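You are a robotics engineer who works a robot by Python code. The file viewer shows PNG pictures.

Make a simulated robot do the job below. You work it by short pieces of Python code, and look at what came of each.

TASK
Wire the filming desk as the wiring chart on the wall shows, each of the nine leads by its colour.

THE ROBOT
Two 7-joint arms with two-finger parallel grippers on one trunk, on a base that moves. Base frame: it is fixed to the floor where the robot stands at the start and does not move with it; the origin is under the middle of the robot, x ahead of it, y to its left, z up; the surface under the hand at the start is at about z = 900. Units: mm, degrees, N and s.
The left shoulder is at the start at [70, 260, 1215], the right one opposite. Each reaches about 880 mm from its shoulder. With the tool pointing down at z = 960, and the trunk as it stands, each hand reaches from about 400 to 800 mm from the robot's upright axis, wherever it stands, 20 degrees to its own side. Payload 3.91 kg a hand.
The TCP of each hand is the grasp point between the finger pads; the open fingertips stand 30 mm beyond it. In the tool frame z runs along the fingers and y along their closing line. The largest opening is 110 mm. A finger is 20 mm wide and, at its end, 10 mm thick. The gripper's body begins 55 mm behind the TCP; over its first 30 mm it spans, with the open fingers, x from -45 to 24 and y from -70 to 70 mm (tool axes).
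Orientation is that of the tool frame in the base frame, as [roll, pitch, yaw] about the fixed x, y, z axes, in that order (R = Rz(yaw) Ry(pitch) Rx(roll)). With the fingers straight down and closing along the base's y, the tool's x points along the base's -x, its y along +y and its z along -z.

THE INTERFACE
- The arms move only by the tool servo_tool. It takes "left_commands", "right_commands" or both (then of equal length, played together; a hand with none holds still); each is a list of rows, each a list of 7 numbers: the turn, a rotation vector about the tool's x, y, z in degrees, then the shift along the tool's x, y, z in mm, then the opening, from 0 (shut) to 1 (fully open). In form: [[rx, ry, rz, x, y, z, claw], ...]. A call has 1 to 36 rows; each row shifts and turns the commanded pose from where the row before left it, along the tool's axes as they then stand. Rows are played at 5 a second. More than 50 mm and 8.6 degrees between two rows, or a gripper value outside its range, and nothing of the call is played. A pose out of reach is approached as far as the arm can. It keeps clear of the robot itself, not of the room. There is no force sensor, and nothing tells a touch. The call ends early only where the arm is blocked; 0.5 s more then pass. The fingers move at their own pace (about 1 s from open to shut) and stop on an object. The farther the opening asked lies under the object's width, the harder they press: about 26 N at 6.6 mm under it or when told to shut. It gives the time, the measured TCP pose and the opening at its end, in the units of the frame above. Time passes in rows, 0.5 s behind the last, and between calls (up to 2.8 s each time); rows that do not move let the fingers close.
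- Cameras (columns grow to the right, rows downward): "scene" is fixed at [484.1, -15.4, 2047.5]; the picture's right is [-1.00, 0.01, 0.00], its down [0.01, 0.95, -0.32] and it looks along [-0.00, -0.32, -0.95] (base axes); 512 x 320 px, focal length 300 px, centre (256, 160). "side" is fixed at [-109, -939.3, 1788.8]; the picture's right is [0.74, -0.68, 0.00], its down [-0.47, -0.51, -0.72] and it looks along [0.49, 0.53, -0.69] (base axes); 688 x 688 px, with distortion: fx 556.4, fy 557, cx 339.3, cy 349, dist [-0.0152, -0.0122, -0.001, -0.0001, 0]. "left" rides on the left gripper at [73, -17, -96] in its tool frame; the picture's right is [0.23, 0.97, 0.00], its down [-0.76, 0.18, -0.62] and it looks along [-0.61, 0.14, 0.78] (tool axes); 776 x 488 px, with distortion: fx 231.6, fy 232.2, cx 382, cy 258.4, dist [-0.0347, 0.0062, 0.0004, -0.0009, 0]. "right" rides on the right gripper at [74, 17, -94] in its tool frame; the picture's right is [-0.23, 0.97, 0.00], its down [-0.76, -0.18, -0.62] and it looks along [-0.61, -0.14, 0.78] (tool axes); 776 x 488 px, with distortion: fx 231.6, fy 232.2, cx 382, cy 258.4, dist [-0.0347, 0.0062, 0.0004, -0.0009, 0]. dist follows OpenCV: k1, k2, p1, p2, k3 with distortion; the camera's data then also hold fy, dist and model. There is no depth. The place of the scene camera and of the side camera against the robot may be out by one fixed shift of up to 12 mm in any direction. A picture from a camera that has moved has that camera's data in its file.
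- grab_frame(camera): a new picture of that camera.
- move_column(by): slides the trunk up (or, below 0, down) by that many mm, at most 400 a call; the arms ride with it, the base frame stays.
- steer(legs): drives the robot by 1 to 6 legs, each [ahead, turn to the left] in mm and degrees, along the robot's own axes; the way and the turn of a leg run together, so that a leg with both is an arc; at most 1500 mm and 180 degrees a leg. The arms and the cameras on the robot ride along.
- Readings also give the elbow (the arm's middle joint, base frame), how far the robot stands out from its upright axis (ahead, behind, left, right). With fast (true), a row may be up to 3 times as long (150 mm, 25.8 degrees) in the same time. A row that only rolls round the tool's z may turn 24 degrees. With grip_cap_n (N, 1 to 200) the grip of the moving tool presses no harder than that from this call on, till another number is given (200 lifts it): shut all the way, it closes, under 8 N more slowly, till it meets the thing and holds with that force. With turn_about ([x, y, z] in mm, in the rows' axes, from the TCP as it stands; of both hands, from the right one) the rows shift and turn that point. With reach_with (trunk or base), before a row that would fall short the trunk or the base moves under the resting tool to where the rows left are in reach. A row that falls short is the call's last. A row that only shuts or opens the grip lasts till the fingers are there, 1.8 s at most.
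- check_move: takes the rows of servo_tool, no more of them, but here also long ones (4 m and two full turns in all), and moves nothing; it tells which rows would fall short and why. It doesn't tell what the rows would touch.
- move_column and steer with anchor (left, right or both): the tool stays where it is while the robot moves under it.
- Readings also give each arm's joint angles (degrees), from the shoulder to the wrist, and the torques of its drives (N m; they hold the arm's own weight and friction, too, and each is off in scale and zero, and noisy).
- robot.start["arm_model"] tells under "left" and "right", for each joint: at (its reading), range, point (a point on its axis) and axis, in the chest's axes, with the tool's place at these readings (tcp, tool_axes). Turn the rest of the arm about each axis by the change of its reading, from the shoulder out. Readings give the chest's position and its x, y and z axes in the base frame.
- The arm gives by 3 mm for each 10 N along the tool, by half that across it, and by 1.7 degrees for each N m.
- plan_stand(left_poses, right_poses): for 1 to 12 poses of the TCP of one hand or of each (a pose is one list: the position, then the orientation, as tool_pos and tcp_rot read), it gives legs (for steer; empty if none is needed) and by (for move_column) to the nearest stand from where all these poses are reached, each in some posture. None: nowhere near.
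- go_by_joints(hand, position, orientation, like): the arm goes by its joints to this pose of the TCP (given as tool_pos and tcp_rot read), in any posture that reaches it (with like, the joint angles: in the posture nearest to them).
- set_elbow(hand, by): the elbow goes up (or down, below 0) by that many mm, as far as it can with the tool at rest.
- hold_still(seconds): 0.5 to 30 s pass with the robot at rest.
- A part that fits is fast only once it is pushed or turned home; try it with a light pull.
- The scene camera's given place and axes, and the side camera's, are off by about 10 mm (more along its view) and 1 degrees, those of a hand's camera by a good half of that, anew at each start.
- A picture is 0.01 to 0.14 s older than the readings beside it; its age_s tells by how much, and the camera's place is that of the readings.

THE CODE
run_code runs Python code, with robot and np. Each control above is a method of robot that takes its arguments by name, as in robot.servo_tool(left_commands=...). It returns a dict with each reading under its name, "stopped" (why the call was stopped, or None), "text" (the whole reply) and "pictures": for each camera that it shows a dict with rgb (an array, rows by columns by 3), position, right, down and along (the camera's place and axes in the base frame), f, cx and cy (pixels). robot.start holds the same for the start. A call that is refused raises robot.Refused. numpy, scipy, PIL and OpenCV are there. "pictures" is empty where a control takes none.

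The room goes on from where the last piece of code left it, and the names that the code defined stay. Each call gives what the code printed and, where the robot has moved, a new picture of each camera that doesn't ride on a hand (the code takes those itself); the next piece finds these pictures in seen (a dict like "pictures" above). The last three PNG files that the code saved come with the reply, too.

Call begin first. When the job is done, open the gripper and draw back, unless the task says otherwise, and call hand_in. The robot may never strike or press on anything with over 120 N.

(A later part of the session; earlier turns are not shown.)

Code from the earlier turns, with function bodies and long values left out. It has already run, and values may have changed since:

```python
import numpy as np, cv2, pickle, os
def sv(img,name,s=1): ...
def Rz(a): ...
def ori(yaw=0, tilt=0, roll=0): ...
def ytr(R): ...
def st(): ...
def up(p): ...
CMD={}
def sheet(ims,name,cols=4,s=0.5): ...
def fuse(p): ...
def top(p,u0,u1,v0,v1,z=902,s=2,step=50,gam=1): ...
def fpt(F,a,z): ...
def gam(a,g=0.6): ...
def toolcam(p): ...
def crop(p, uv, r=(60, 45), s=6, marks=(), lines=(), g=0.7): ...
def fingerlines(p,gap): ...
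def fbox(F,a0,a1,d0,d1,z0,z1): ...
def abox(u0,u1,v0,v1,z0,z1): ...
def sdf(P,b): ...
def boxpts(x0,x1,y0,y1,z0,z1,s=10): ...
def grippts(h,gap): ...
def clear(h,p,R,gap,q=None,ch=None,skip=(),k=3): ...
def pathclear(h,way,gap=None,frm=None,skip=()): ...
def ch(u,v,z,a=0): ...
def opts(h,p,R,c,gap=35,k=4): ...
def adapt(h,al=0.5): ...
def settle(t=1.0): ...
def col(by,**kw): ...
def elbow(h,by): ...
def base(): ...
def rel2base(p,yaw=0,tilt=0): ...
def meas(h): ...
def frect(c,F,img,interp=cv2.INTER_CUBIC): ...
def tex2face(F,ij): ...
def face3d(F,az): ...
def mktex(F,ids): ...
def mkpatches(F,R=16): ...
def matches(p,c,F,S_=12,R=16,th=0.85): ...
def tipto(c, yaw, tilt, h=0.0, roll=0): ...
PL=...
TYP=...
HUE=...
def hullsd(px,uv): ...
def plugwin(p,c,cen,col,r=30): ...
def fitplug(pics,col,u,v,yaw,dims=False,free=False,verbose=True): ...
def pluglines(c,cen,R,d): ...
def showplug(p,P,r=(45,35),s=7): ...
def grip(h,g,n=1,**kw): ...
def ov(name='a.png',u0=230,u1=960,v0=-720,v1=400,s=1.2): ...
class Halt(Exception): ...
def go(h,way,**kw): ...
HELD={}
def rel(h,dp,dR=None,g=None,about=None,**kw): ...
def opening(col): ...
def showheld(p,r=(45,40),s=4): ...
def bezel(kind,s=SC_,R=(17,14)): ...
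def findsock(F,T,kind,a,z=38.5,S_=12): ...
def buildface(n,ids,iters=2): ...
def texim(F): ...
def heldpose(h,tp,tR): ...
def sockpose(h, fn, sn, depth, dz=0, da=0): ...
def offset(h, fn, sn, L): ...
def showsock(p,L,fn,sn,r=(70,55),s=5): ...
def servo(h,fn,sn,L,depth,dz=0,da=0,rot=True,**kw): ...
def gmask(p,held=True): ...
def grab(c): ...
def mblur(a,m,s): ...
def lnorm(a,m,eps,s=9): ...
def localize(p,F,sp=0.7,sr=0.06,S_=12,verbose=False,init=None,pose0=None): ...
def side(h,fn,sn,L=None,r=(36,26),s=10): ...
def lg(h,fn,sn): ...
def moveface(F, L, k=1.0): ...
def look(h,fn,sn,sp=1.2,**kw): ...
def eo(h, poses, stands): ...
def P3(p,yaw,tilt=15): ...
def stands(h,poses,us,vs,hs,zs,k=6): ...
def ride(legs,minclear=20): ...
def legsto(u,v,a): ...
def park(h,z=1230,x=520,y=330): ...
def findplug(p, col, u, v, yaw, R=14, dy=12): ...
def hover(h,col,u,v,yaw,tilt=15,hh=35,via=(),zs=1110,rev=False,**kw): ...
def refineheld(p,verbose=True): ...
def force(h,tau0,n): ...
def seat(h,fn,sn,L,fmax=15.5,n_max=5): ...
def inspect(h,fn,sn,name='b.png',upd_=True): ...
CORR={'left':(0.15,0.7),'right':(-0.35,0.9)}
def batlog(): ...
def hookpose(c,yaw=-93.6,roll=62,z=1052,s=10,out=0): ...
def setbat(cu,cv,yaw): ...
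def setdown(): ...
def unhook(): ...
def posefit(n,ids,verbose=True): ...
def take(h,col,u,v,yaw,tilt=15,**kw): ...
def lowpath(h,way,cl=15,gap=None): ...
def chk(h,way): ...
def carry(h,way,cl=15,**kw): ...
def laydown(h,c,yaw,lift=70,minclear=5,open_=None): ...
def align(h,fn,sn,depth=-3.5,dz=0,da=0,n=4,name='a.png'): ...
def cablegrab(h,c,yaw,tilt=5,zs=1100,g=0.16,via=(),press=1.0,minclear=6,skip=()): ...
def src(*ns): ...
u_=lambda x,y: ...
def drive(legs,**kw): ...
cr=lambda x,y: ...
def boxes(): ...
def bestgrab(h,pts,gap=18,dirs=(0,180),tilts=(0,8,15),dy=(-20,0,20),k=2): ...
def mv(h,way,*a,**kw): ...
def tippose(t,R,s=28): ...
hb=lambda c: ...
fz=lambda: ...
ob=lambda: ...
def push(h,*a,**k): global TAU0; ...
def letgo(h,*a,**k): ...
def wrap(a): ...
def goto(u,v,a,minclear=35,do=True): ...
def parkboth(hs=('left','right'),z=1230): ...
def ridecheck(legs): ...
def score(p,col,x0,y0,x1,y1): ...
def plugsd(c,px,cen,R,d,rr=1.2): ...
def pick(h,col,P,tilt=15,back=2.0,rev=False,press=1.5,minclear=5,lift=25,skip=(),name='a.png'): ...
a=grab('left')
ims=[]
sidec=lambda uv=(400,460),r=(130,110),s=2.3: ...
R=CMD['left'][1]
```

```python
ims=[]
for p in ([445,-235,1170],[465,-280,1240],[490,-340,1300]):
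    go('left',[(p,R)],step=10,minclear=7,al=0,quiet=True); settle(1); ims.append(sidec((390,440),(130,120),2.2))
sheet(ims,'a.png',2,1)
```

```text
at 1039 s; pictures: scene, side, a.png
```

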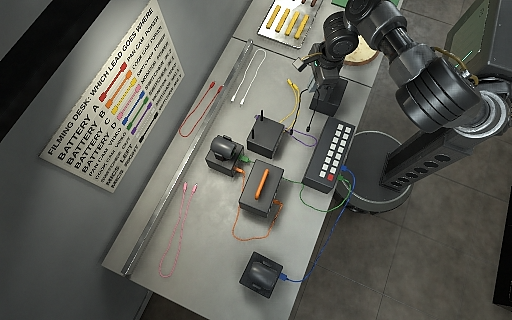

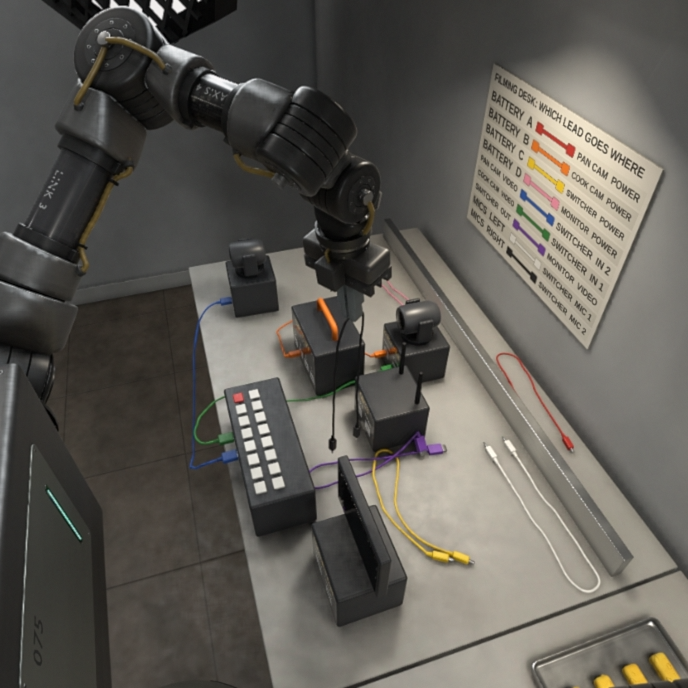

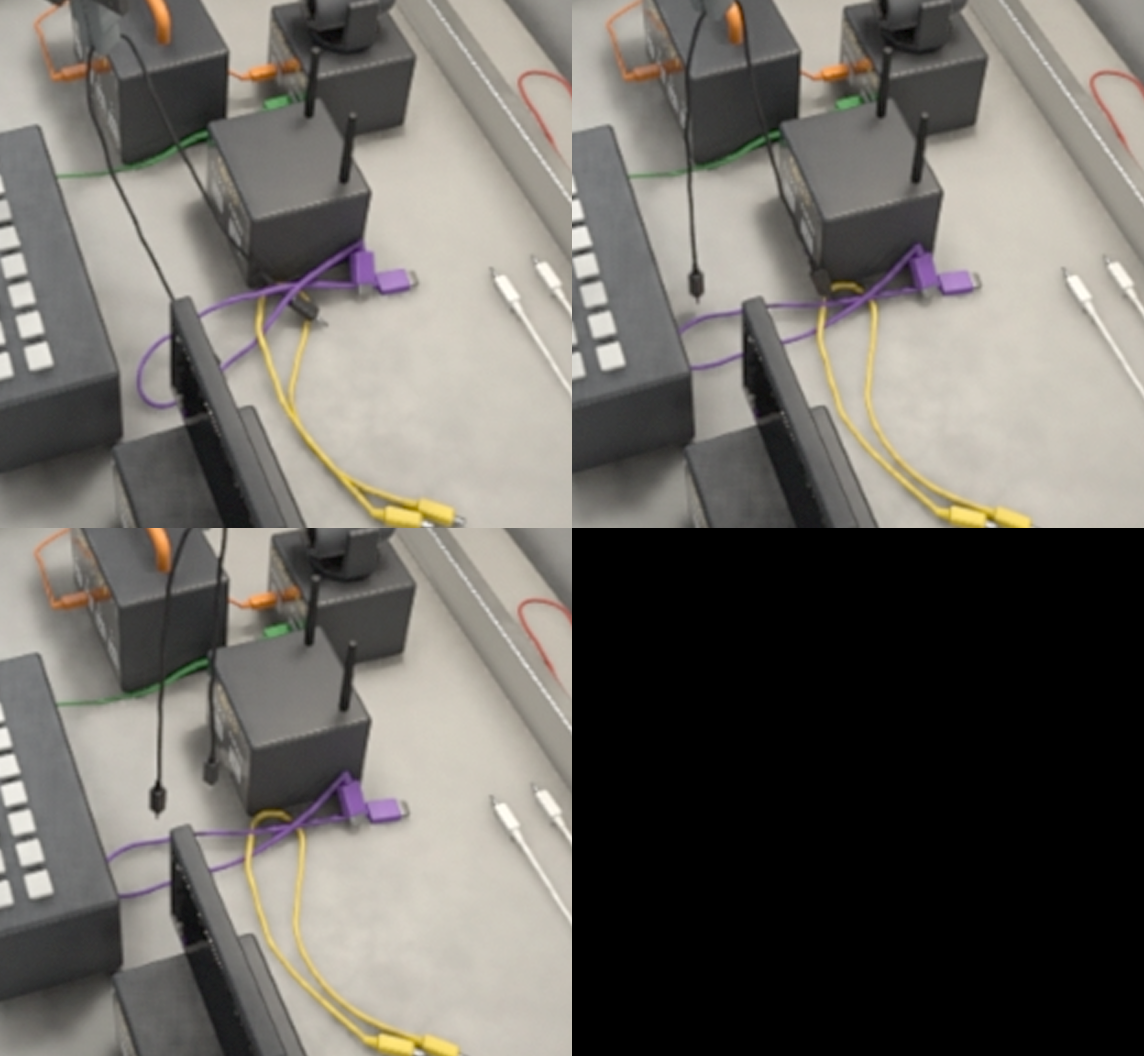

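```python
R=ori(-188,-12)
W=[([520,-410,1300],ori(-160,-10)),([600,-520,1295],ori(-180,-12)),([665,-650,1280],R)]
W2=[([668,-645,1240],R),([678,-585,1195],R),([695,-490,1105],R),([712,-390,1000],R),([720,-345,935],R)]
print(pathclear('left',W+W2),chk('left',W+W2))
go('left',W,step=12,al=0); settle(2); ims=[sidec((440,520),(130,120),2.2)]
go('left',W2[:-1],step=9,al=0); settle(1); ims.append(sidec((440,520),(130,120),2.2)); sheet(ims,'a.png',2,1)
```

```text
[(126, 'lampB', 'elbow'), (126, 'lampB', 'elbow'), (147, 'lampB', 'elbow'), (205, 'wall', 'camera'), (191, 'screen', 'bump'), (121, 'ant2', 'body'), (27, 'ant2', 'bump'), (1, 'ant2', 'j6')] every row is in reach
left at [ 663.9 -648.8 1280.3] err [-1.1  1.2  0.3] [-0.2  0.3  0.5] gap 3.1
left at [ 711.5 -389.4 1001. ] err [-0.5  0.6  1. ] [-0.2  0.3 -0.1] gap 3.1
at 1061 s; pictures: scene, side, a.png
```

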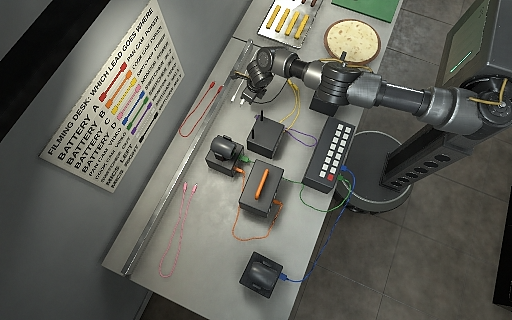

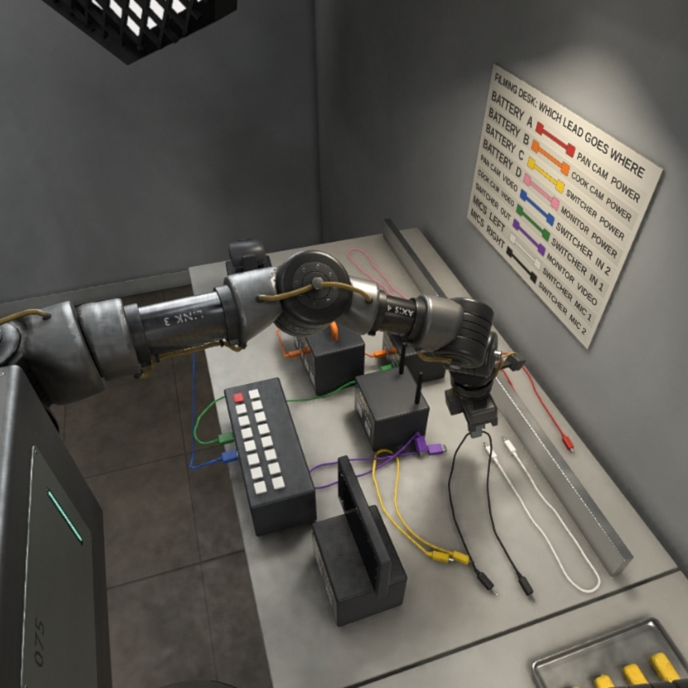

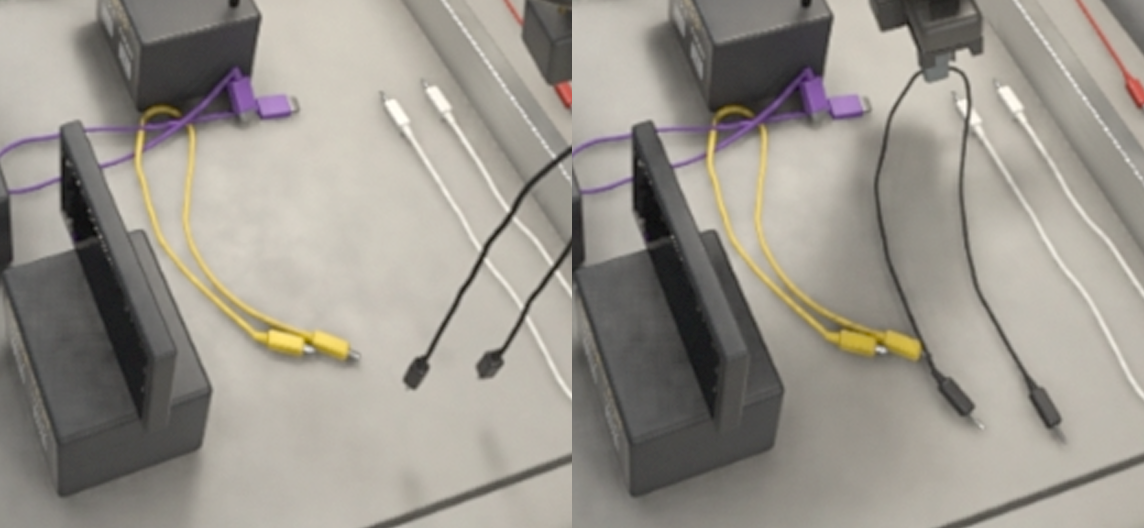

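```python
go('left',[([726,-362,938],ori(-185,-5))],step=8,al=0,minclear=7); grip('left',0.22)
go('left',[([715,-400,1020],ori(-185,-8)),([660,-430,1160],ori(-120,-5)),([570,-410,1150],ori(-40,0),1.0),([560,-400,1110],ori(-10,-3))],step=30,minclear=8); a=grab('left')
sv(top(a,380,790,-690,-250,s=2.3),'a.png')
```

```text
NOT MOVED left hand would fall short: row 1 (row 1: joint 7 at its end (1 is at the shoulder); short by 8.0 mm and 1.0 degrees; the last pose is in reach with the trunk moved by -50.0 mm; with reach_with the robot looks for a place from which the rows are in reach)
Traceback (most recent call last):
  File "code207", line 1, in <module>
    go('left',[([726,-362,938],ori(-185,-5))],step=8,al=0,minclear=7); grip('left',0.22)
    ~~^^^^^^^^^^^^^^^^^^^^^^^^^^^^^^^^^^^^^^^^^^^^^^^^^^^^^^^^^^^^^^^
  File "code49", line 5, in go
    if not _go(h,way,**kw): raise Halt('move not made or stopped')
                            ^^^^^^^^^^^^^^^^^^^^^^^^^^^^^^^^^^^^^^
Halt: move not made or stopped
at 1061 s; pictures: scene, side
```

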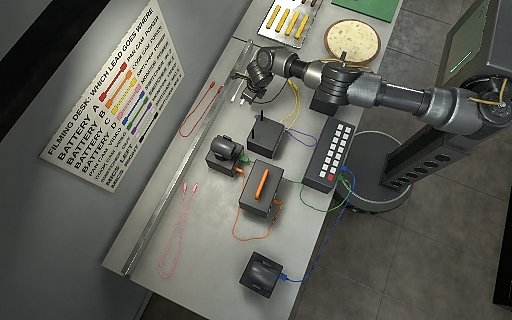

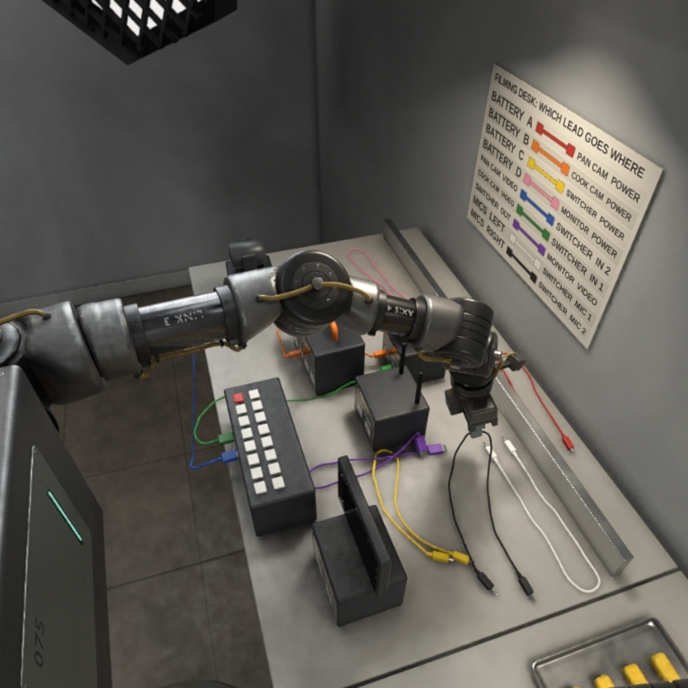

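```python
st()
for p,yw,tl in [([724,-368,940],-185,-8),([722,-372,942],-185,-10),([720,-375,945],-180,-10)]:
    print(pathclear('left',[(p,ori(yw,tl))]),chk('left',[(p,ori(yw,tl))])[:120])
```

```text
left [ 711.7 -389.6 1000.8] ytr [171.9 -11.7   0.2] gap 3.1 q [91.3, 9.6, -129.4, 40.6, -51.6, 23.7, -56.5] elb [ 424. -347. 1330.]
right [ 501.7 -912.1 1181.8] ytr [26.2  4.8  0.3] gap 110.0 q [120.3, 37.6, -115.9, 111.4, -71.6, 16.3, 137.2] elb [  346. -1117.  1490.]
base [ -14. -653.] 1.4 chest z 1339.7 t 1060.8 None
[(23, 'ant2', 'bump')] every row is in reach
[(20, 'mic', 'bump')] every row is in reach
[(15, 'mic', 'bump')] every row is in reach
at 1061 s; pictures: scene, side
```

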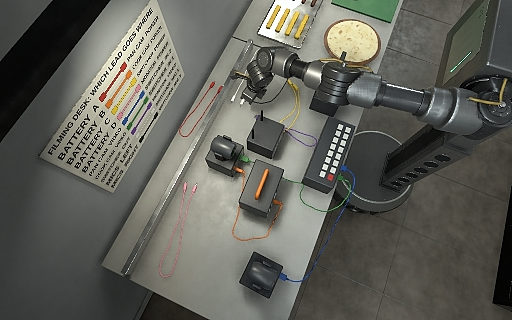

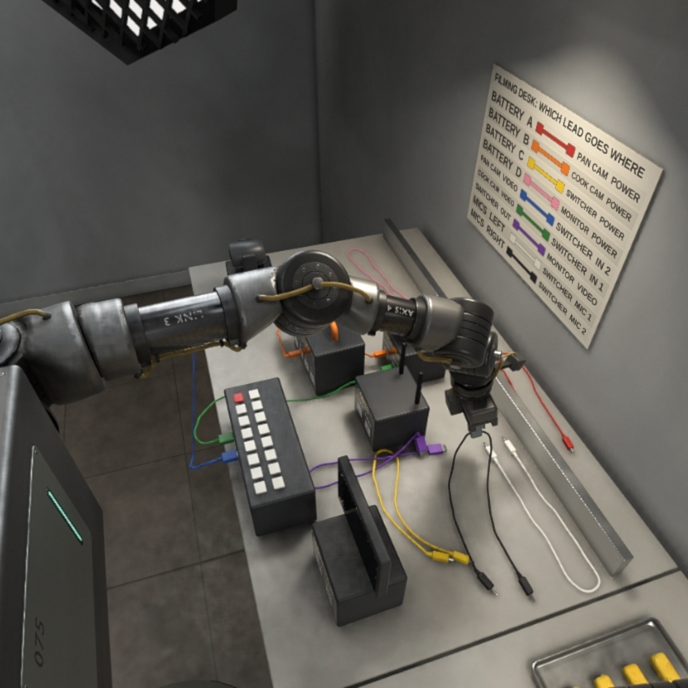

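```python
col(-45,anchor='left')
go('left',[([722,-364,940],ori(-185,-10))],step=8,al=0,minclear=7); grip('left',0.22)
go('left',[([712,-400,1020],ori(-185,-10)),([660,-430,1160],ori(-120,-5)),([570,-410,1150],ori(-40,0),1.0)],step=30,minclear=8)
col(70,anchor='left'); go('left',[([560,-400,1110],ori(-10,-3))],step=30,minclear=8); a=grab('left')
sv(top(a,380,790,-690,-250,s=2.3),'a.png')
```

```text
col 1295.7 None
left at [ 722.7 -363.2  939.3] err [ 0.7  0.8 -0.7] [ 0.1 -0.3 -0.1] gap 3.1
left at [ 569.9 -407.1 1149.6] err [-0.1  2.9 -0.4] [-0.1 -0.3  0.4] gap 109.9
col 1367.7 None
left at [ 561.4 -402.2 1110.5] err [ 1.4 -2.2  0.5] [-0.1  0.2 -0.1] gap 109.9
at 1075 s; pictures: scene, side, a.png
```

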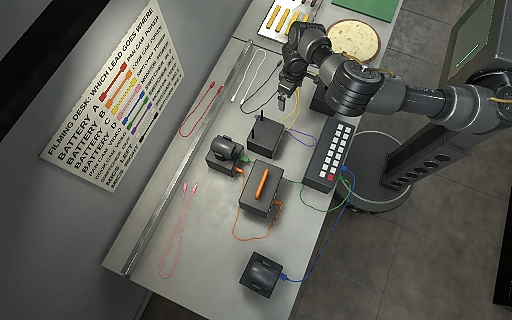

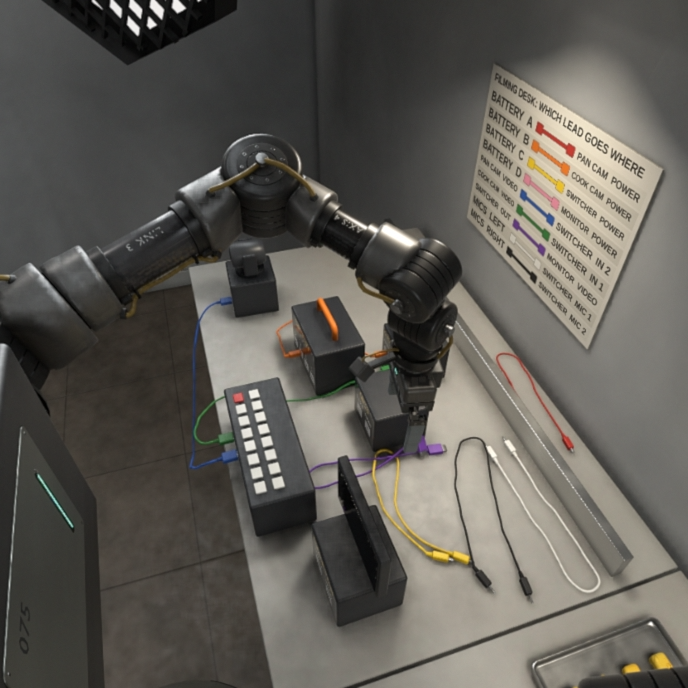

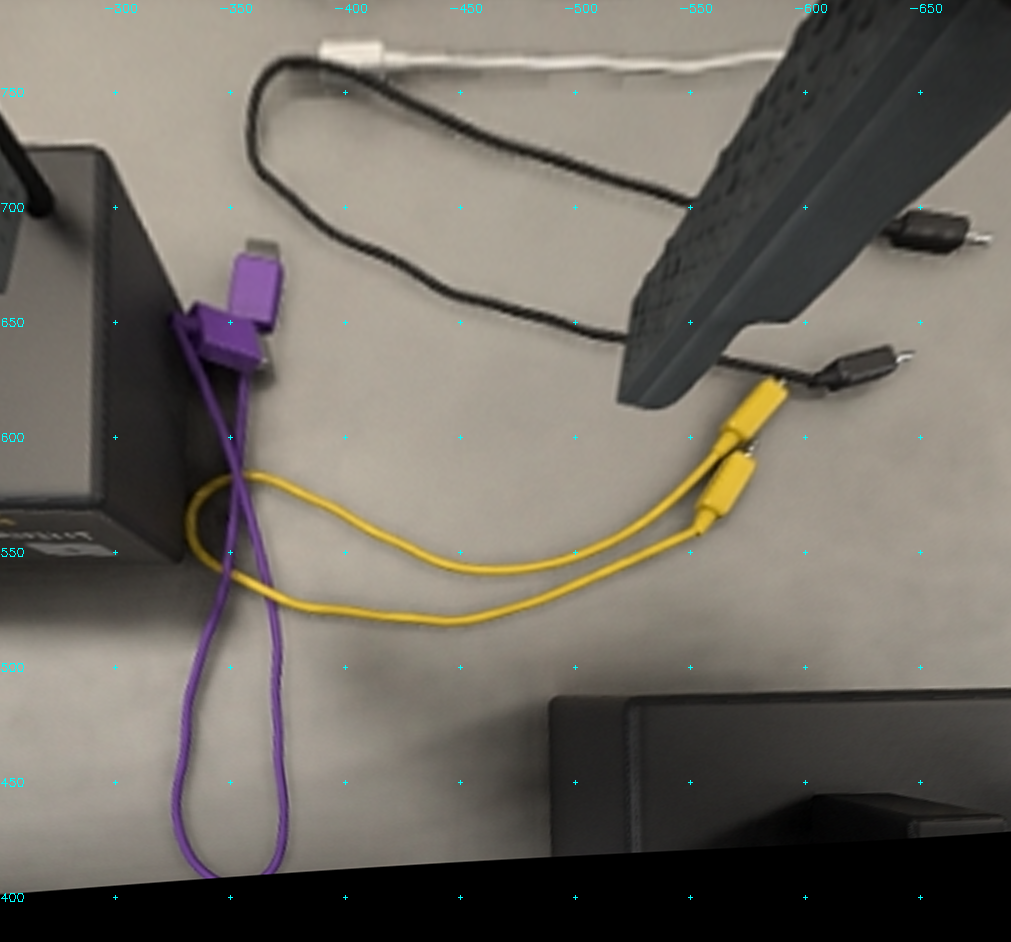

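```python
bestgrab('left',[(526,-380),(523,-410),(521,-430),(521,-450),(526,-485)],dirs=(0,),tilts=(0,8),k=2)
ims=cablegrab('left',(522,-425),-92,tilt=5,zs=1160,g=0.15)
go('left',[([516,-424,933],ori(-104,5)),([512,-424,933],ori(-116,5))],step=5,al=0,minclear=6); settle(1)
grip('left',0.15); go('left',[([520,-415,1010],ori(-105,3)),([570,-440,1100],ori(-60,5)),([590,-540,1040],ori(-60,0),0.8)],step=25,minclear=8); a=grab('left')
sv(top(a,470,720,-690,-400,s=3),'a.png')
```

```text
[ 523. -410.] -96 [((21, 'screen', 'body'), -76, 8), ((20, 'mic', 'camera'), -96, 0)]
[ 521. -430.] -93 [((17, 'mic', 'camera'), -93, 8), ((15, 'screen', 'bump'), -113, 0)]
[ 521. -450.] -85 [((11, 'mic', 'camera'), -105, 8), ((2, 'mon', 'bump'), -105, 0)]
left at [ 521.8 -424.   956.3] err [-0.3 -1.3  0.5] [-0.1  0.2 -0.2] gap 17.0
gap 3.0
left at [ 511.2 -423.4  933. ] err [-0.8  0.6  0. ] [-0. -0.  0.] gap 3.0
left at [ 588.6 -538.2 1041.1] err [-1.4  1.8  1.1] [ 0.2  0.3 -0.1] gap 87.7
at 1088 s; pictures: scene, side, a.png
```

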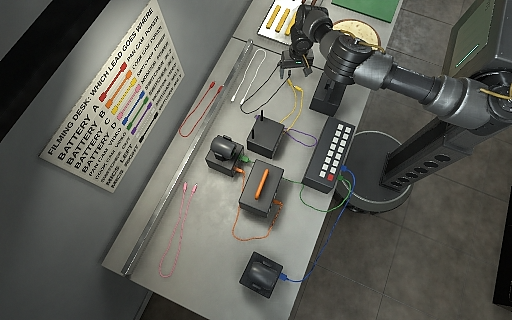

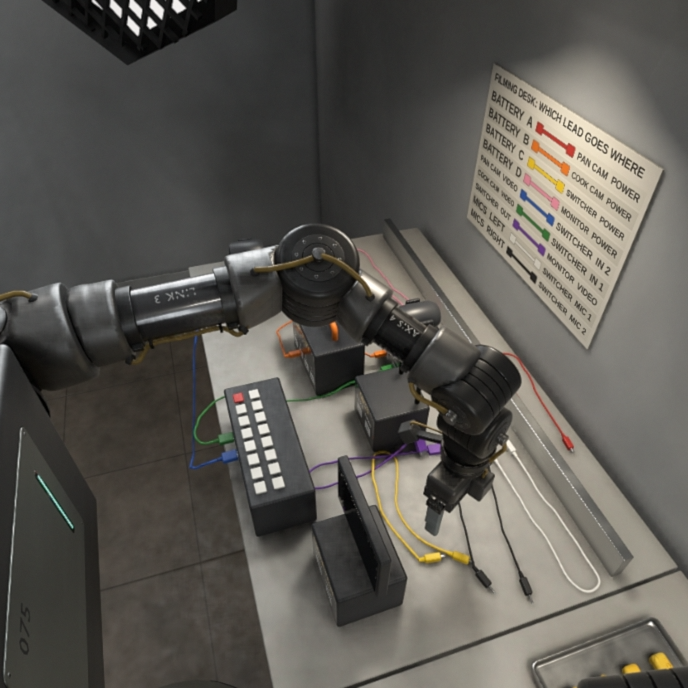

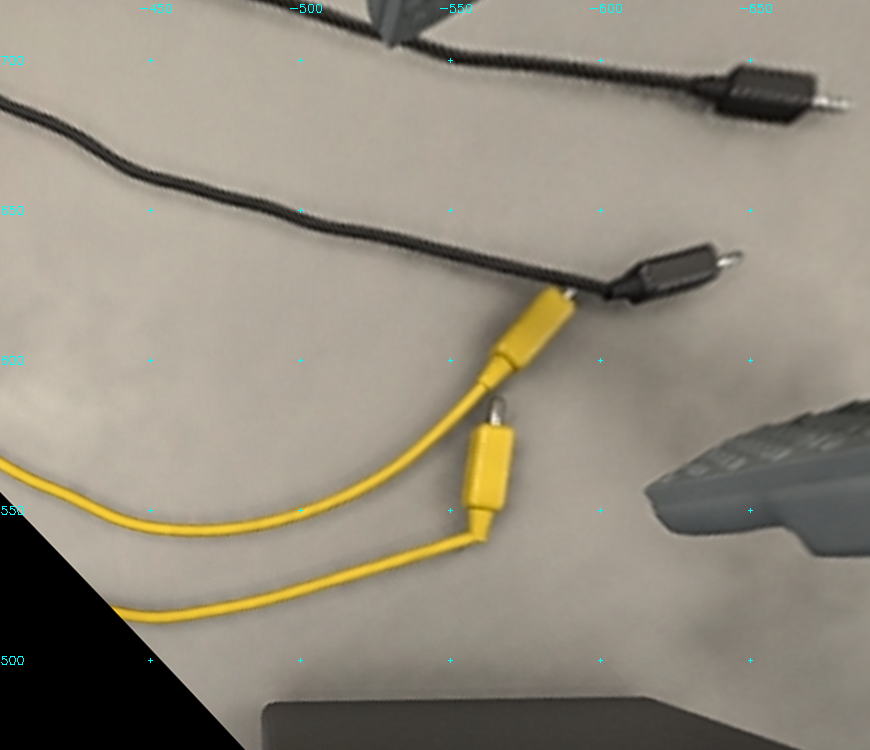

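```python
P=findplug(a,'yellow',563,-562,-7)
print([clear('left',*tipto(P['c'][:2]-P['R'][:2,0]*3,P['yaw'],t,0),23,k=1) for t in (-10,-15,-20)],[clear('left',*tipto(P['c'][:2],P['yaw']-180,t,0),23,k=1) for t in (0,8)],clear('left',*tipto((577,-603),-72,15,0),23,k=1),clear('left',*tipto((577,-603),-72,-15,0),23,k=1))
b,c=take('left','yellow',*P['c'][:2],P['yaw'],tilt=-17,zs=1040,back=3,minclear=6,lift=10)
```

```text
yellow plug [ 563.13 -560.92   -9.27] rms 0.22 n 530
[[(25, 'mon', 'camera')], [(35, 'mon', 'camera')], [(46, 'mon', 'camera')]] [[(26, 'mon', 'bump')], [(37, 'mon', 'bump')]] [(8, 'mon', 'body')] [(24, 'mon', 'body')]
left at [ 569.5 -563.2  966.3] err [-1.1 -1.1 -0.3] [-0.2  0.  -0.3] gap 22.9
yellow plug [ 562.91 -560.18   -8.61] rms 0.22 n 640
yellow plug [ 562.91 -560.17   -8.63] rms 0.23 n 639
yellow plug [ 563.19 -560.63   -9.38] rms 0.26 n 669
NOT MOVED left hand would fall short: row 1 (row 1: joint 3 at its end (1 is at the shoulder); short by 18.0 mm and 1.0 degrees; another posture of the arm reaches the last pose; with reach_with the robot looks for a place from which the rows are in reach)
Traceback (most recent call last):
  File "code211", line 3, in <module>
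    b,c=take('left','yellow',*P['c'][:2],P['yaw'],tilt=-17,zs=1040,back=3,minclear=6,lift=10)
        ~~~~^^^^^^^^^^^^^^^^^^^^^^^^^^^^^^^^^^^^^^^^^^^^^^^^^^^^^^^^^^^^^^^^^^^^^^^^^^^^^^^^^
  File "code80", line 5, in take
    P=hover(h,col,u,v,yaw,tilt,**kw); b,c=pick(h,col,P,tilt,rev=kw.get('rev',False),skip=kw.get('skip',()),**pk)
                                          ~~~~^^^^^^^^^^^^^^^^^^^^^^^^^^^^^^^^^^^^^^^^^^^^^^^^^^^^^^^^^^^^^^^^^^
  File "code198", line 12, in pick
    go(h,(p+[e[0],e[1],0],R,opening(col)),minclear=minclear,step=8,al=0,quiet=True,skip=skip)
    ~~^^^^^^^^^^^^^^^^^^^^^^^^^^^^^^^^^^^^^^^^^^^^^^^^^^^^^^^^^^^^^^^^^^^^^^^^^^^^^^^^^^^^^^^
  File "code49", line 5, in go
    if not _go(h,way,**kw): raise Halt('move not made or stopped')
                            ^^^^^^^^^^^^^^^^^^^^^^^^^^^^^^^^^^^^^^
Halt: move not made or stopped
at 1092 s; pictures: scene, side
```

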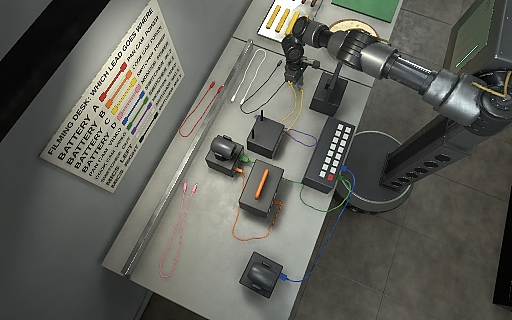

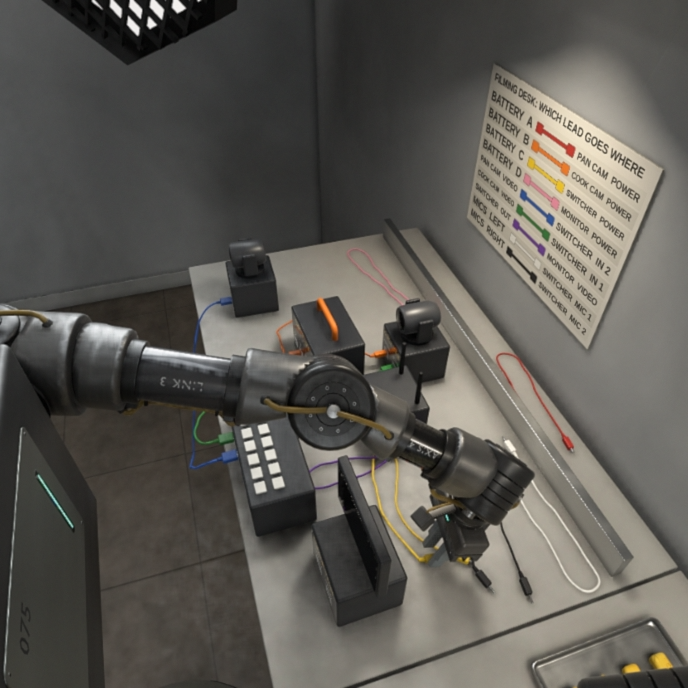

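```python
st(); go('left',[tipto((560,-560),-9,-6,35)],minclear=6); elbow('left',-40)
b,c=take('left','yellow',563,-560.5,-9,tilt=-6,zs=CMD['left'][0][2],back=3,minclear=6,lift=10)
```

```text
left [ 566.9 -561.9  947.8] ytr [ -8.5 -16.6   0.1] gap 22.9 q [82.6, -15.3, -145.9, 32.4, -62.0, 50.7, 136.5] elb [ 406. -503. 1297.]
right [ 502.5 -913.2 1206.8] ytr [26.2  4.8  0.3] gap 110.0 q [120.3, 37.6, -116.1, 111.4, -71.4, 16.2, 137.3] elb [  348. -1118.  1516.]
base [ -14. -653.] 1.4 chest z 1367.2 t 1091.7 None
left at [ 562.9 -558.5  964.4] err [ 0.2  1.9 -1.5] [ 0.1 -0.  -0.1] gap 22.9
elbow [ 425. -413. 1298.] [80.6, 0.2, -104.2, 51.9, -77.4, 5.4, 132.3] None
left at [ 567.3 -561.6  964.8] err [ 1.6 -0.7 -1.1] [-0.1  0.   0.1] gap 22.9
yellow plug [ 564.18 -561.02   -8.04] rms 0.23 n 638
yellow plug [ 564.2  -561.02   -8.08] rms 0.23 n 637
yellow plug [ 563.5  -560.33   -8.73] rms 0.26 n 671
left at [ 562.  -560.7  933.1] err [-0.5 -0.   3.7] [ 0.2 -0.1  0.1] gap 22.9
left at [ 564.1 -558.3  932.7] err [1.6 2.4 3.3] [ 0.6 -0.4  0.2] gap 11.2
gap 11.2 TCP z 933.4 expected 930.9 pitch -5.69
in grip: along,left [-0.56  0.07] rms 0.33 251
at 1099 s; pictures: scene, side, a.png
```

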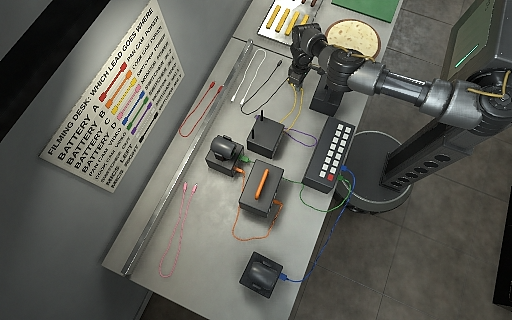

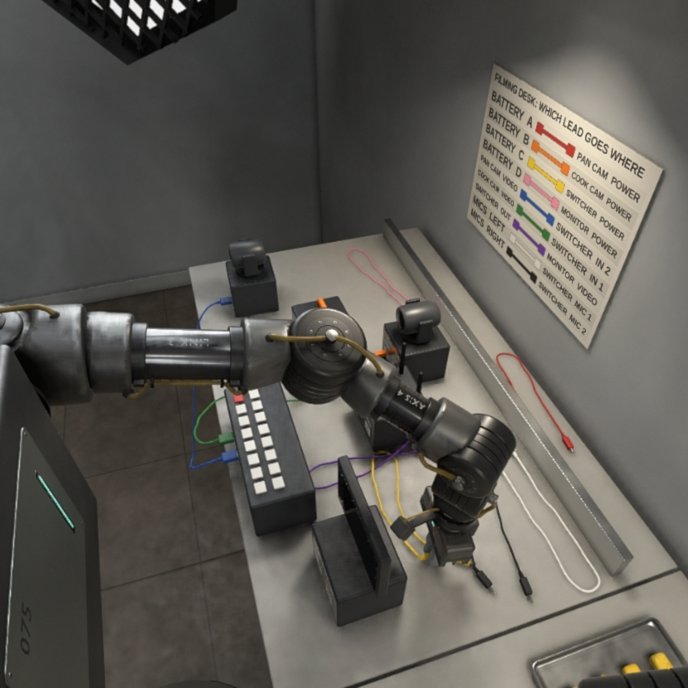

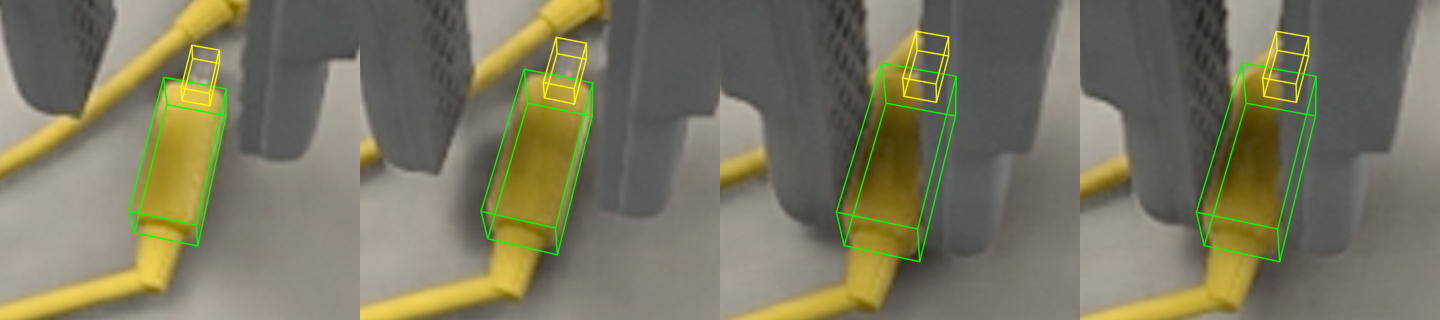

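```python
go('left',[([580,-540,1000],ori(-10,-4)),([570,-450,1100],ori(-15,0)),([520,-340,1130],ori(-15,3)),([470,-240,1100],ori(-10,3))],step=12,minclear=8,al=0); settle(1)
sv(sidec((380,460),(130,120),3.5),'a.png'); st()
```

```text
left at [ 470.6 -238.7 1100.6] err [0.6 1.3 0.6] [-0.1  0.   0.2] gap 11.1
left [ 470.6 -239.  1100.7] ytr [-9.9  3.   0. ] gap 11.1 q [109.2, 53.7, -121.1, 106.7, -69.7, 4.5, 129.9] elb [ 279. -101. 1436.]
right [ 502.  -911.6 1205.3] ytr [26.3  4.8  0.3] gap 110.0 q [119.8, 37.6, -116.2, 111.5, -71.2, 15.7, 137.3] elb [  349. -1115.  1515.]
base [ -14. -653.] 1.4 chest z 1370.2 t 1109.0 None
at 1109 s; pictures: scene, side, a.png
```

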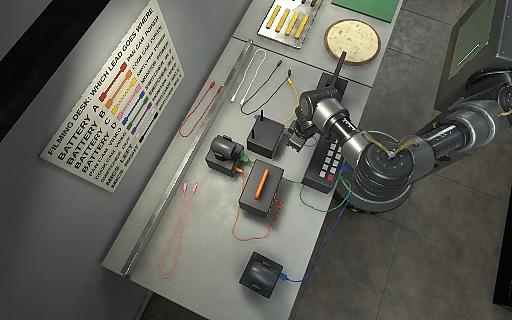

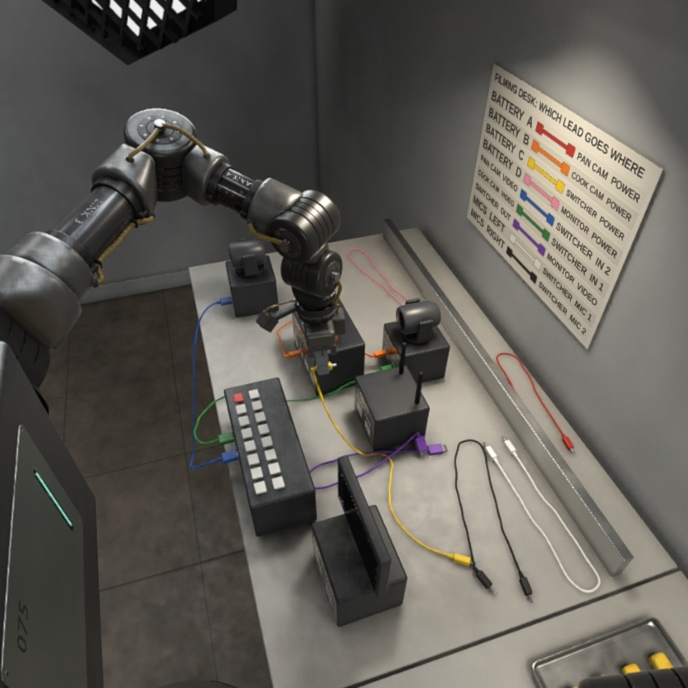

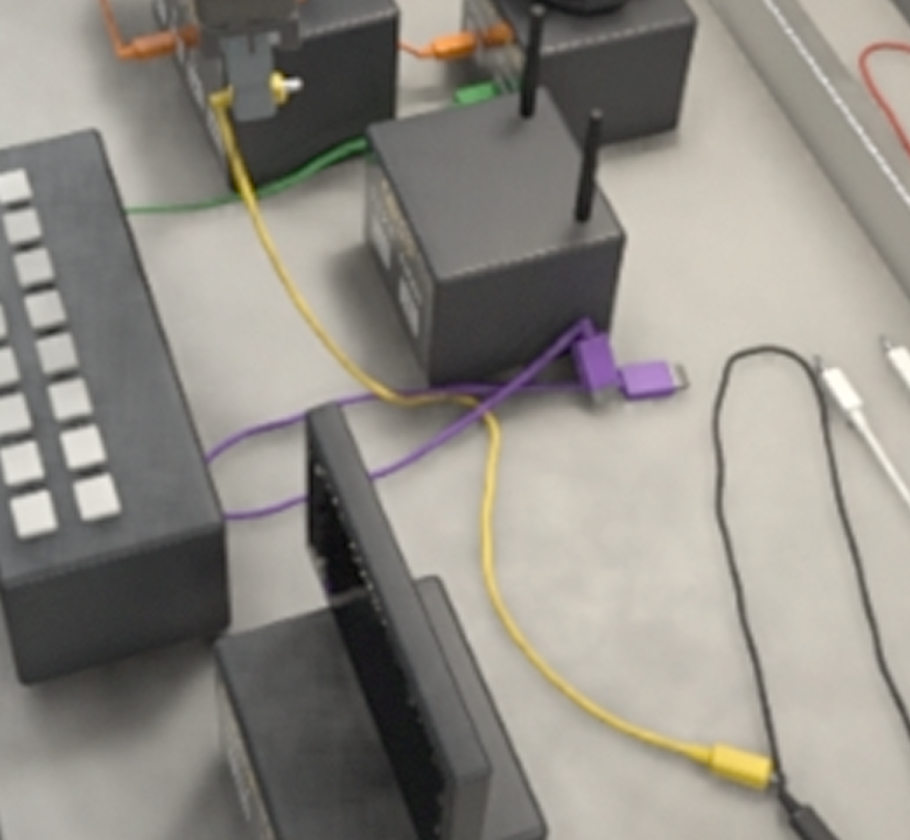

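```python
go('left',[([520,-340,1120],ori(-30,3)),([575,-450,1080],ori(-60,0)),([590,-520,990],ori(-80,-4))],step=14,minclear=8,al=0,quiet=True); settle(.5)
a=grab('left'); sv(up(a),'a.png',1.2); sv(sidec((420,500),(110,100),3.5),'b.png')
```

```text
at 1116 s; pictures: scene, side, a.png, b.png
```

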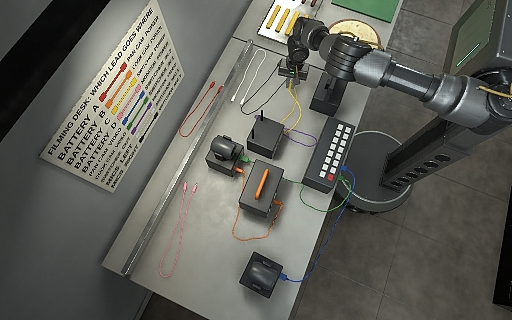

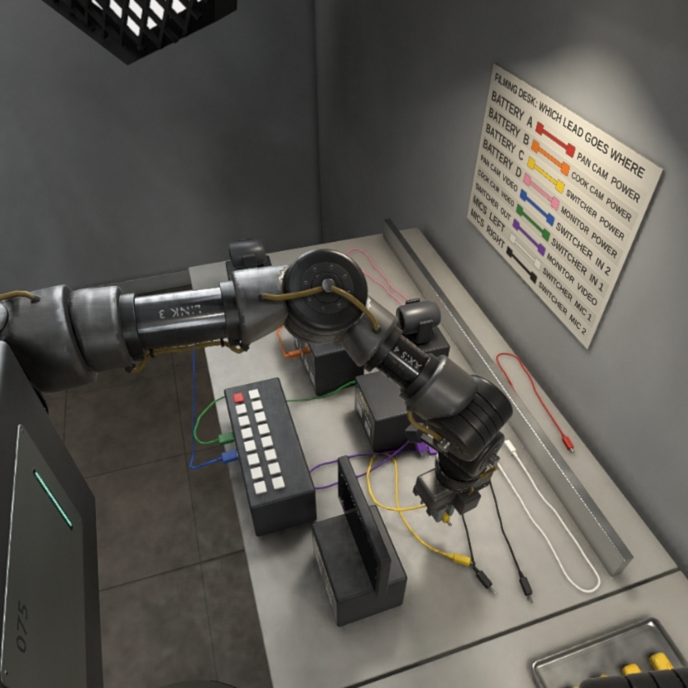

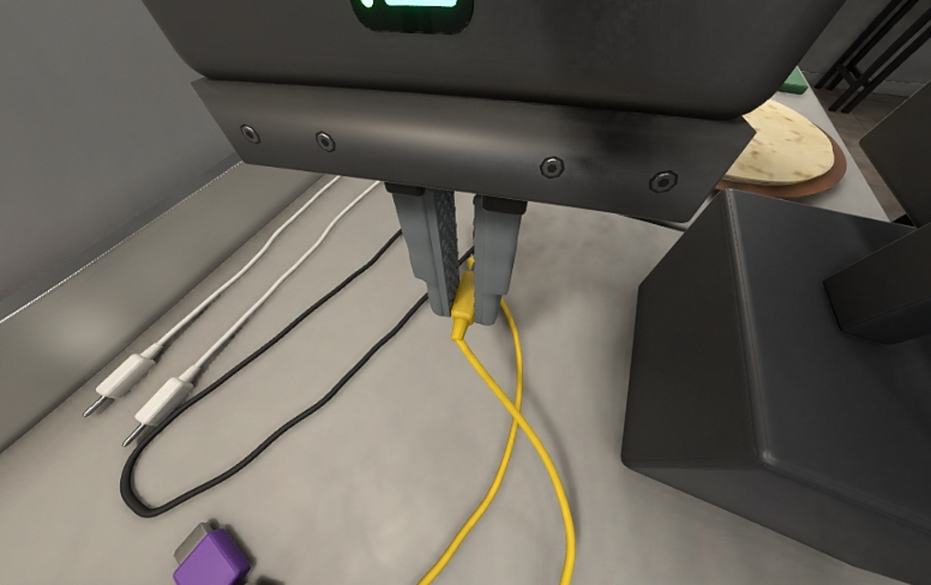

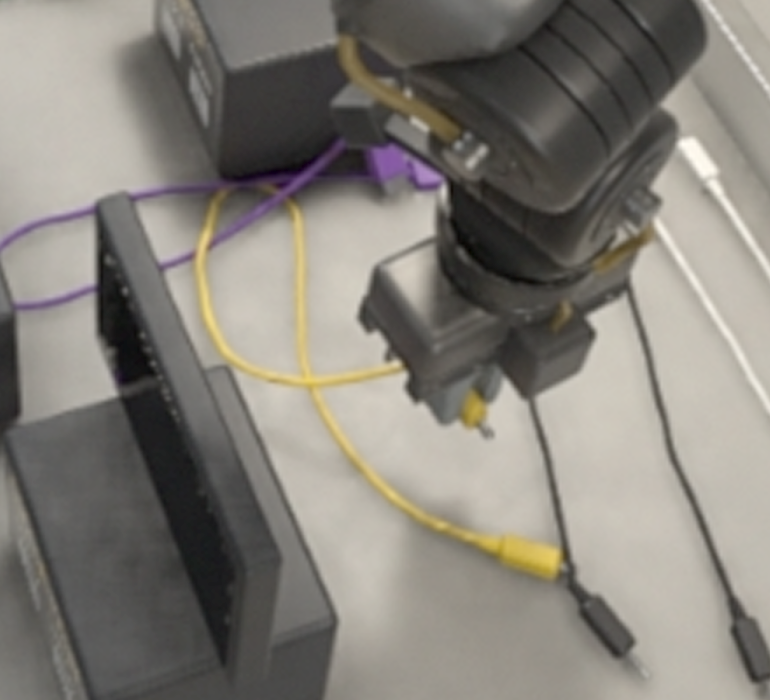

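```python
def regrip(h,c,yaw,tilt,back=2.0,minclear=5,lift=20,name='a.png'):
    # set the held plug down at c, turn the hand about it with the fingers caging it, and grip anew
    H=HELD[h]; col_=H['col']; d=dict(PL[TYP[col_]]); c=np.array(c,float); f=Rz(yaw)[:2,0]
    R0=ori(yaw,H['tilt']); p0=np.array([c[0],c[1],900+d['H']/2+0.8])-R0@H['c']; p0[2]=max(p0[2],tipto(c,yaw,H['tilt'],0.3)[0][2])
    go(h,[(p0+[0,0,20],R0),(p0,R0,None,7)],step=20,al=0,minclear=minclear,quiet=True); settle(.5)
    g=(d['W']+4.5)/110; grip(h,g); HELD[h]=None; W=[]
    for t in np.linspace(H['tilt'],tilt,5)[1:]:
        p,R=tipto(c-f*back,yaw,t,2.0); W.append((p,R))
    go(h,W,step=8,al=0,minclear=minclear,quiet=True); a=grab(h); P=fitplug([a],col_,*c,yaw); ims=[showplug(a,P,(45,40),4)]
    al=(P['c'][:2]-fuse(a)[0][:2]+CMD[h][0][:2]-c)@f if P['rms']<0.42 else 0; al=float(np.clip(al,-8,8)); print('along',round(al,1))
    p,R=tipto(c+f*(al-back),yaw,tilt,0); e=CMD[h][0]-fuse(a)[0]; go(h,(p+[0,0,-1.5+0.4*e[2]],R),step=8,al=0,minclear=minclear,quiet=True)
    gap=grip(h,0); b=grab(h); pitch=ytr(fuse(b)[1])[1]
    t=R.T@(np.r_[c+f*al,900+d['H']/2+CORR[h][1]]-p); t[1]=CORR[h][0]
    HELD[h]=dict(col=col_,c=t,R=ori(0,pitch).T,d=d,tilt=pitch); print('gap',gap,'TCP z',np.round(fuse(b)[0][2],1),'expected',round(p[2],1),'pitch',round(pitch,2))
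    rel(h,[0,0,lift],step=10); c_=grab(h)
    if col_ in HUE: HELD[h]['c']=refineheld(c_); HELD[h]['c'][1]=CORR[h][0]
    ims+=[showheld(b),showheld(c_)]; sheet(ims,name,3,1)
print(HELD['left']['c'],HELD['left']['R'][1,1],CORR)
regrip('left',(598,-505),-70,15)
```

```text
[-2.35480458  0.15       24.06360916] 0.9999999999999999 {'left': (0.15, 0.7), 'right': (-0.35, 0.9)}
left at [ 595.5 -497.   937.2] err [ 0.7 -0.8  3.6] [-0.  -0.2  0.2] gap 16.6
yellow plug [ 606.57 -515.77  -48.28] rms 0.24 n 313
along 8.0
left at [ 597.4 -502.5  932.7] err [-0.3  1.7  3.8] [ 0.  -0.1  0.1] gap 16.3
left at [ 597.7 -503.8  932.2] err [-0.   0.4  3.3] [ 0.1  0.  -0. ] gap 11.0
gap 11.0 TCP z 931.3 expected 931.6 pitch 14.91
in grip: along,left [10.06 -0.31] rms 0.45 207
at 1122 s; pictures: scene, side, a.png
```

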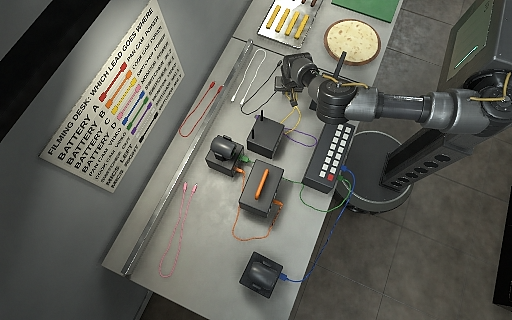

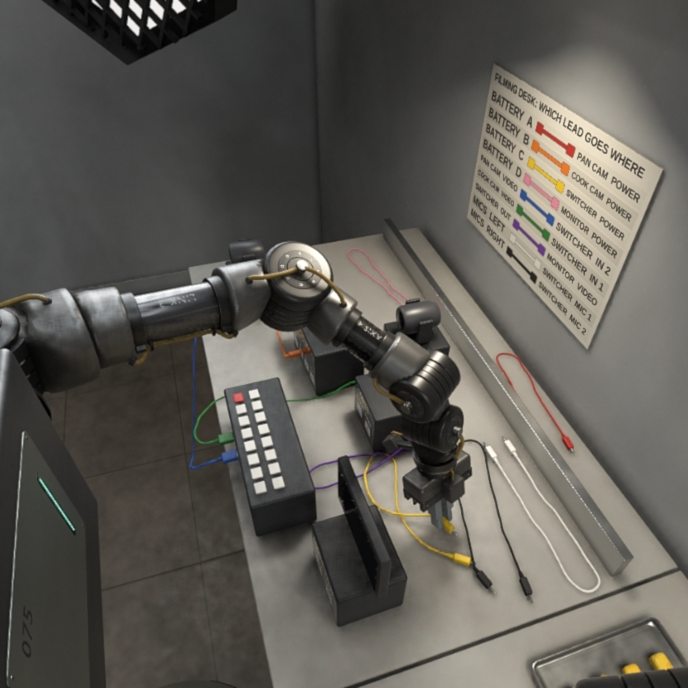

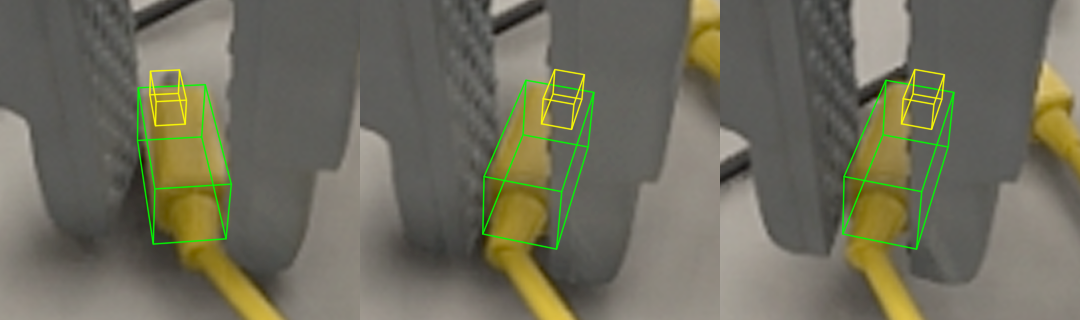

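```python
go('left',[([595,-500,1000],ori(-60,15)),([570,-430,1100],ori(-35,15)),([520,-340,1130],ori(-20,15)),([475,-250,1100],ori(-10,15))],step=14,minclear=8,al=0,quiet=True)
p,R=sockpose('left','bat','C',-12); print(np.round(p))
stands('left',[P3(p,2,15),P3(p+[20,0,0],2,15),P3(p+[-10,-40,90],2,15)],[-14],[-653],[15,20,25,30,35],[1330,1370,1410],k=4)
print(ridecheck([[0,24]]))
```

```text
[423. -95. 963.]
(-14, -653, 30, 1410) [33. 33. 28.] [  88   30 -109   81  -56   -5  114]
(-14, -653, 35, 1410) [33. 33. 28.] [  88   22 -109   74  -56   -2  111]
(-14, -653, 25, 1410) [34. 34. 27.] [  89   38 -109   88  -57   -7  116]
(-14, -653, 20, 1410) [35. 35. 27.] [  89   46 -109   94  -57   -9  118]
((55, 'leg', 'base', ''), array([ -14., -653.,   25.]))
at 1129 s; pictures: scene, side
```

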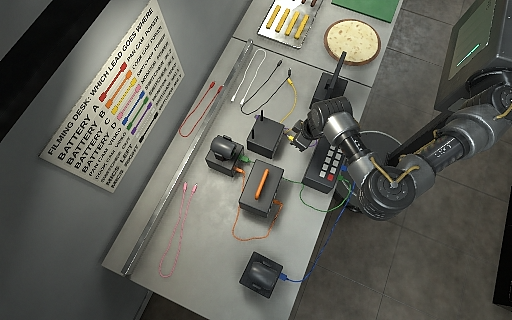

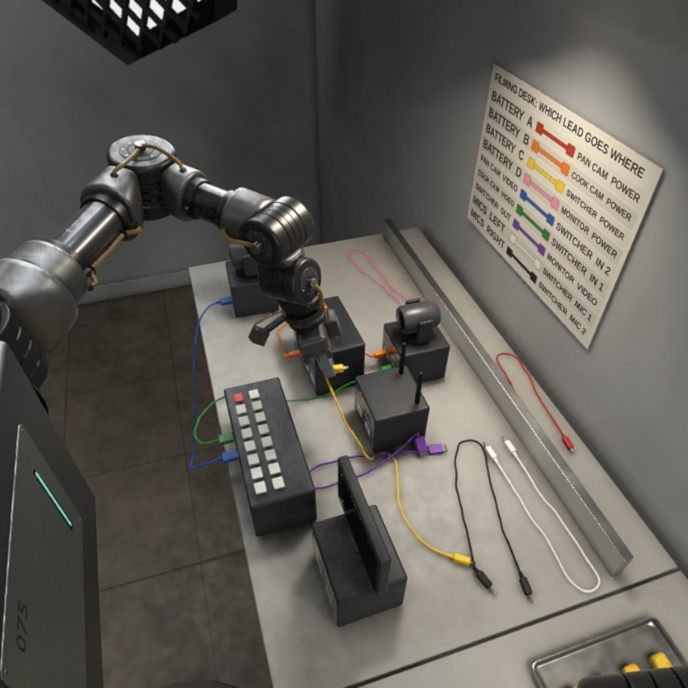

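```python
drive([[0,22]],anchor='left')
p,R=sockpose('left','bat','C',-12)
carry('left',[([435,-170,1040],ori(-5,15)),(p+[-8,0,25],R)],cl=14)
go('left',(p,R),step=10,minclear=8)
L=align('left','bat','C'); sv(up(L['pic']),'b.png',1.2)
```

```text
base [ -15. -657.] 23.3 None
path z [1092 1092 1082 1071 1061 1050 1040 1030 1019 1009  999]
left at [416.1 -96.5 999.9] err [ 0.7 -1.2  1.2] [-0.1  0.1 -0.2] gap 10.9
left at [421.7 -93.4 964.7] err [-1.7  1.9  1.3] [-0.1  0.1 -0.2] gap 10.9
depth,right,up [-13.77  -1.5    0.01] ypr [-0.2  0.1 -0.1] n 132 med 0.77 d [ 0.6 -0.2 -0.3 -0. ] sd [0.11 0.07 0.09 0.1 ]
face [476.  -75.3 900. ] 1.83
depth,right,up [-3.09  0.03 -0.72] ypr [-0.2  0.1 -0.2] n 135 med 0.69 d [-0.3  0.7 -0.8 -0. ] sd [0.11 0.06 0.08 0.1 ]
depth,right,up [-2.49  0.39 -0.86] ypr [-0.2  0.1 -0.1] n 135 med 0.73 d [ 0.4  0.3 -0.9  0. ] sd [0.11 0.06 0.08 0.1 ]
depth,right,up [-2.55  0.28 -0.43] ypr [-0.2  0.1 -0.1] n 136 med 0.7 d [-0.6  0.5 -0.1 -0. ] sd [0.11 0.06 0.08 0.1 ]
at 1140 s; pictures: scene, side, a.png, b.png
```

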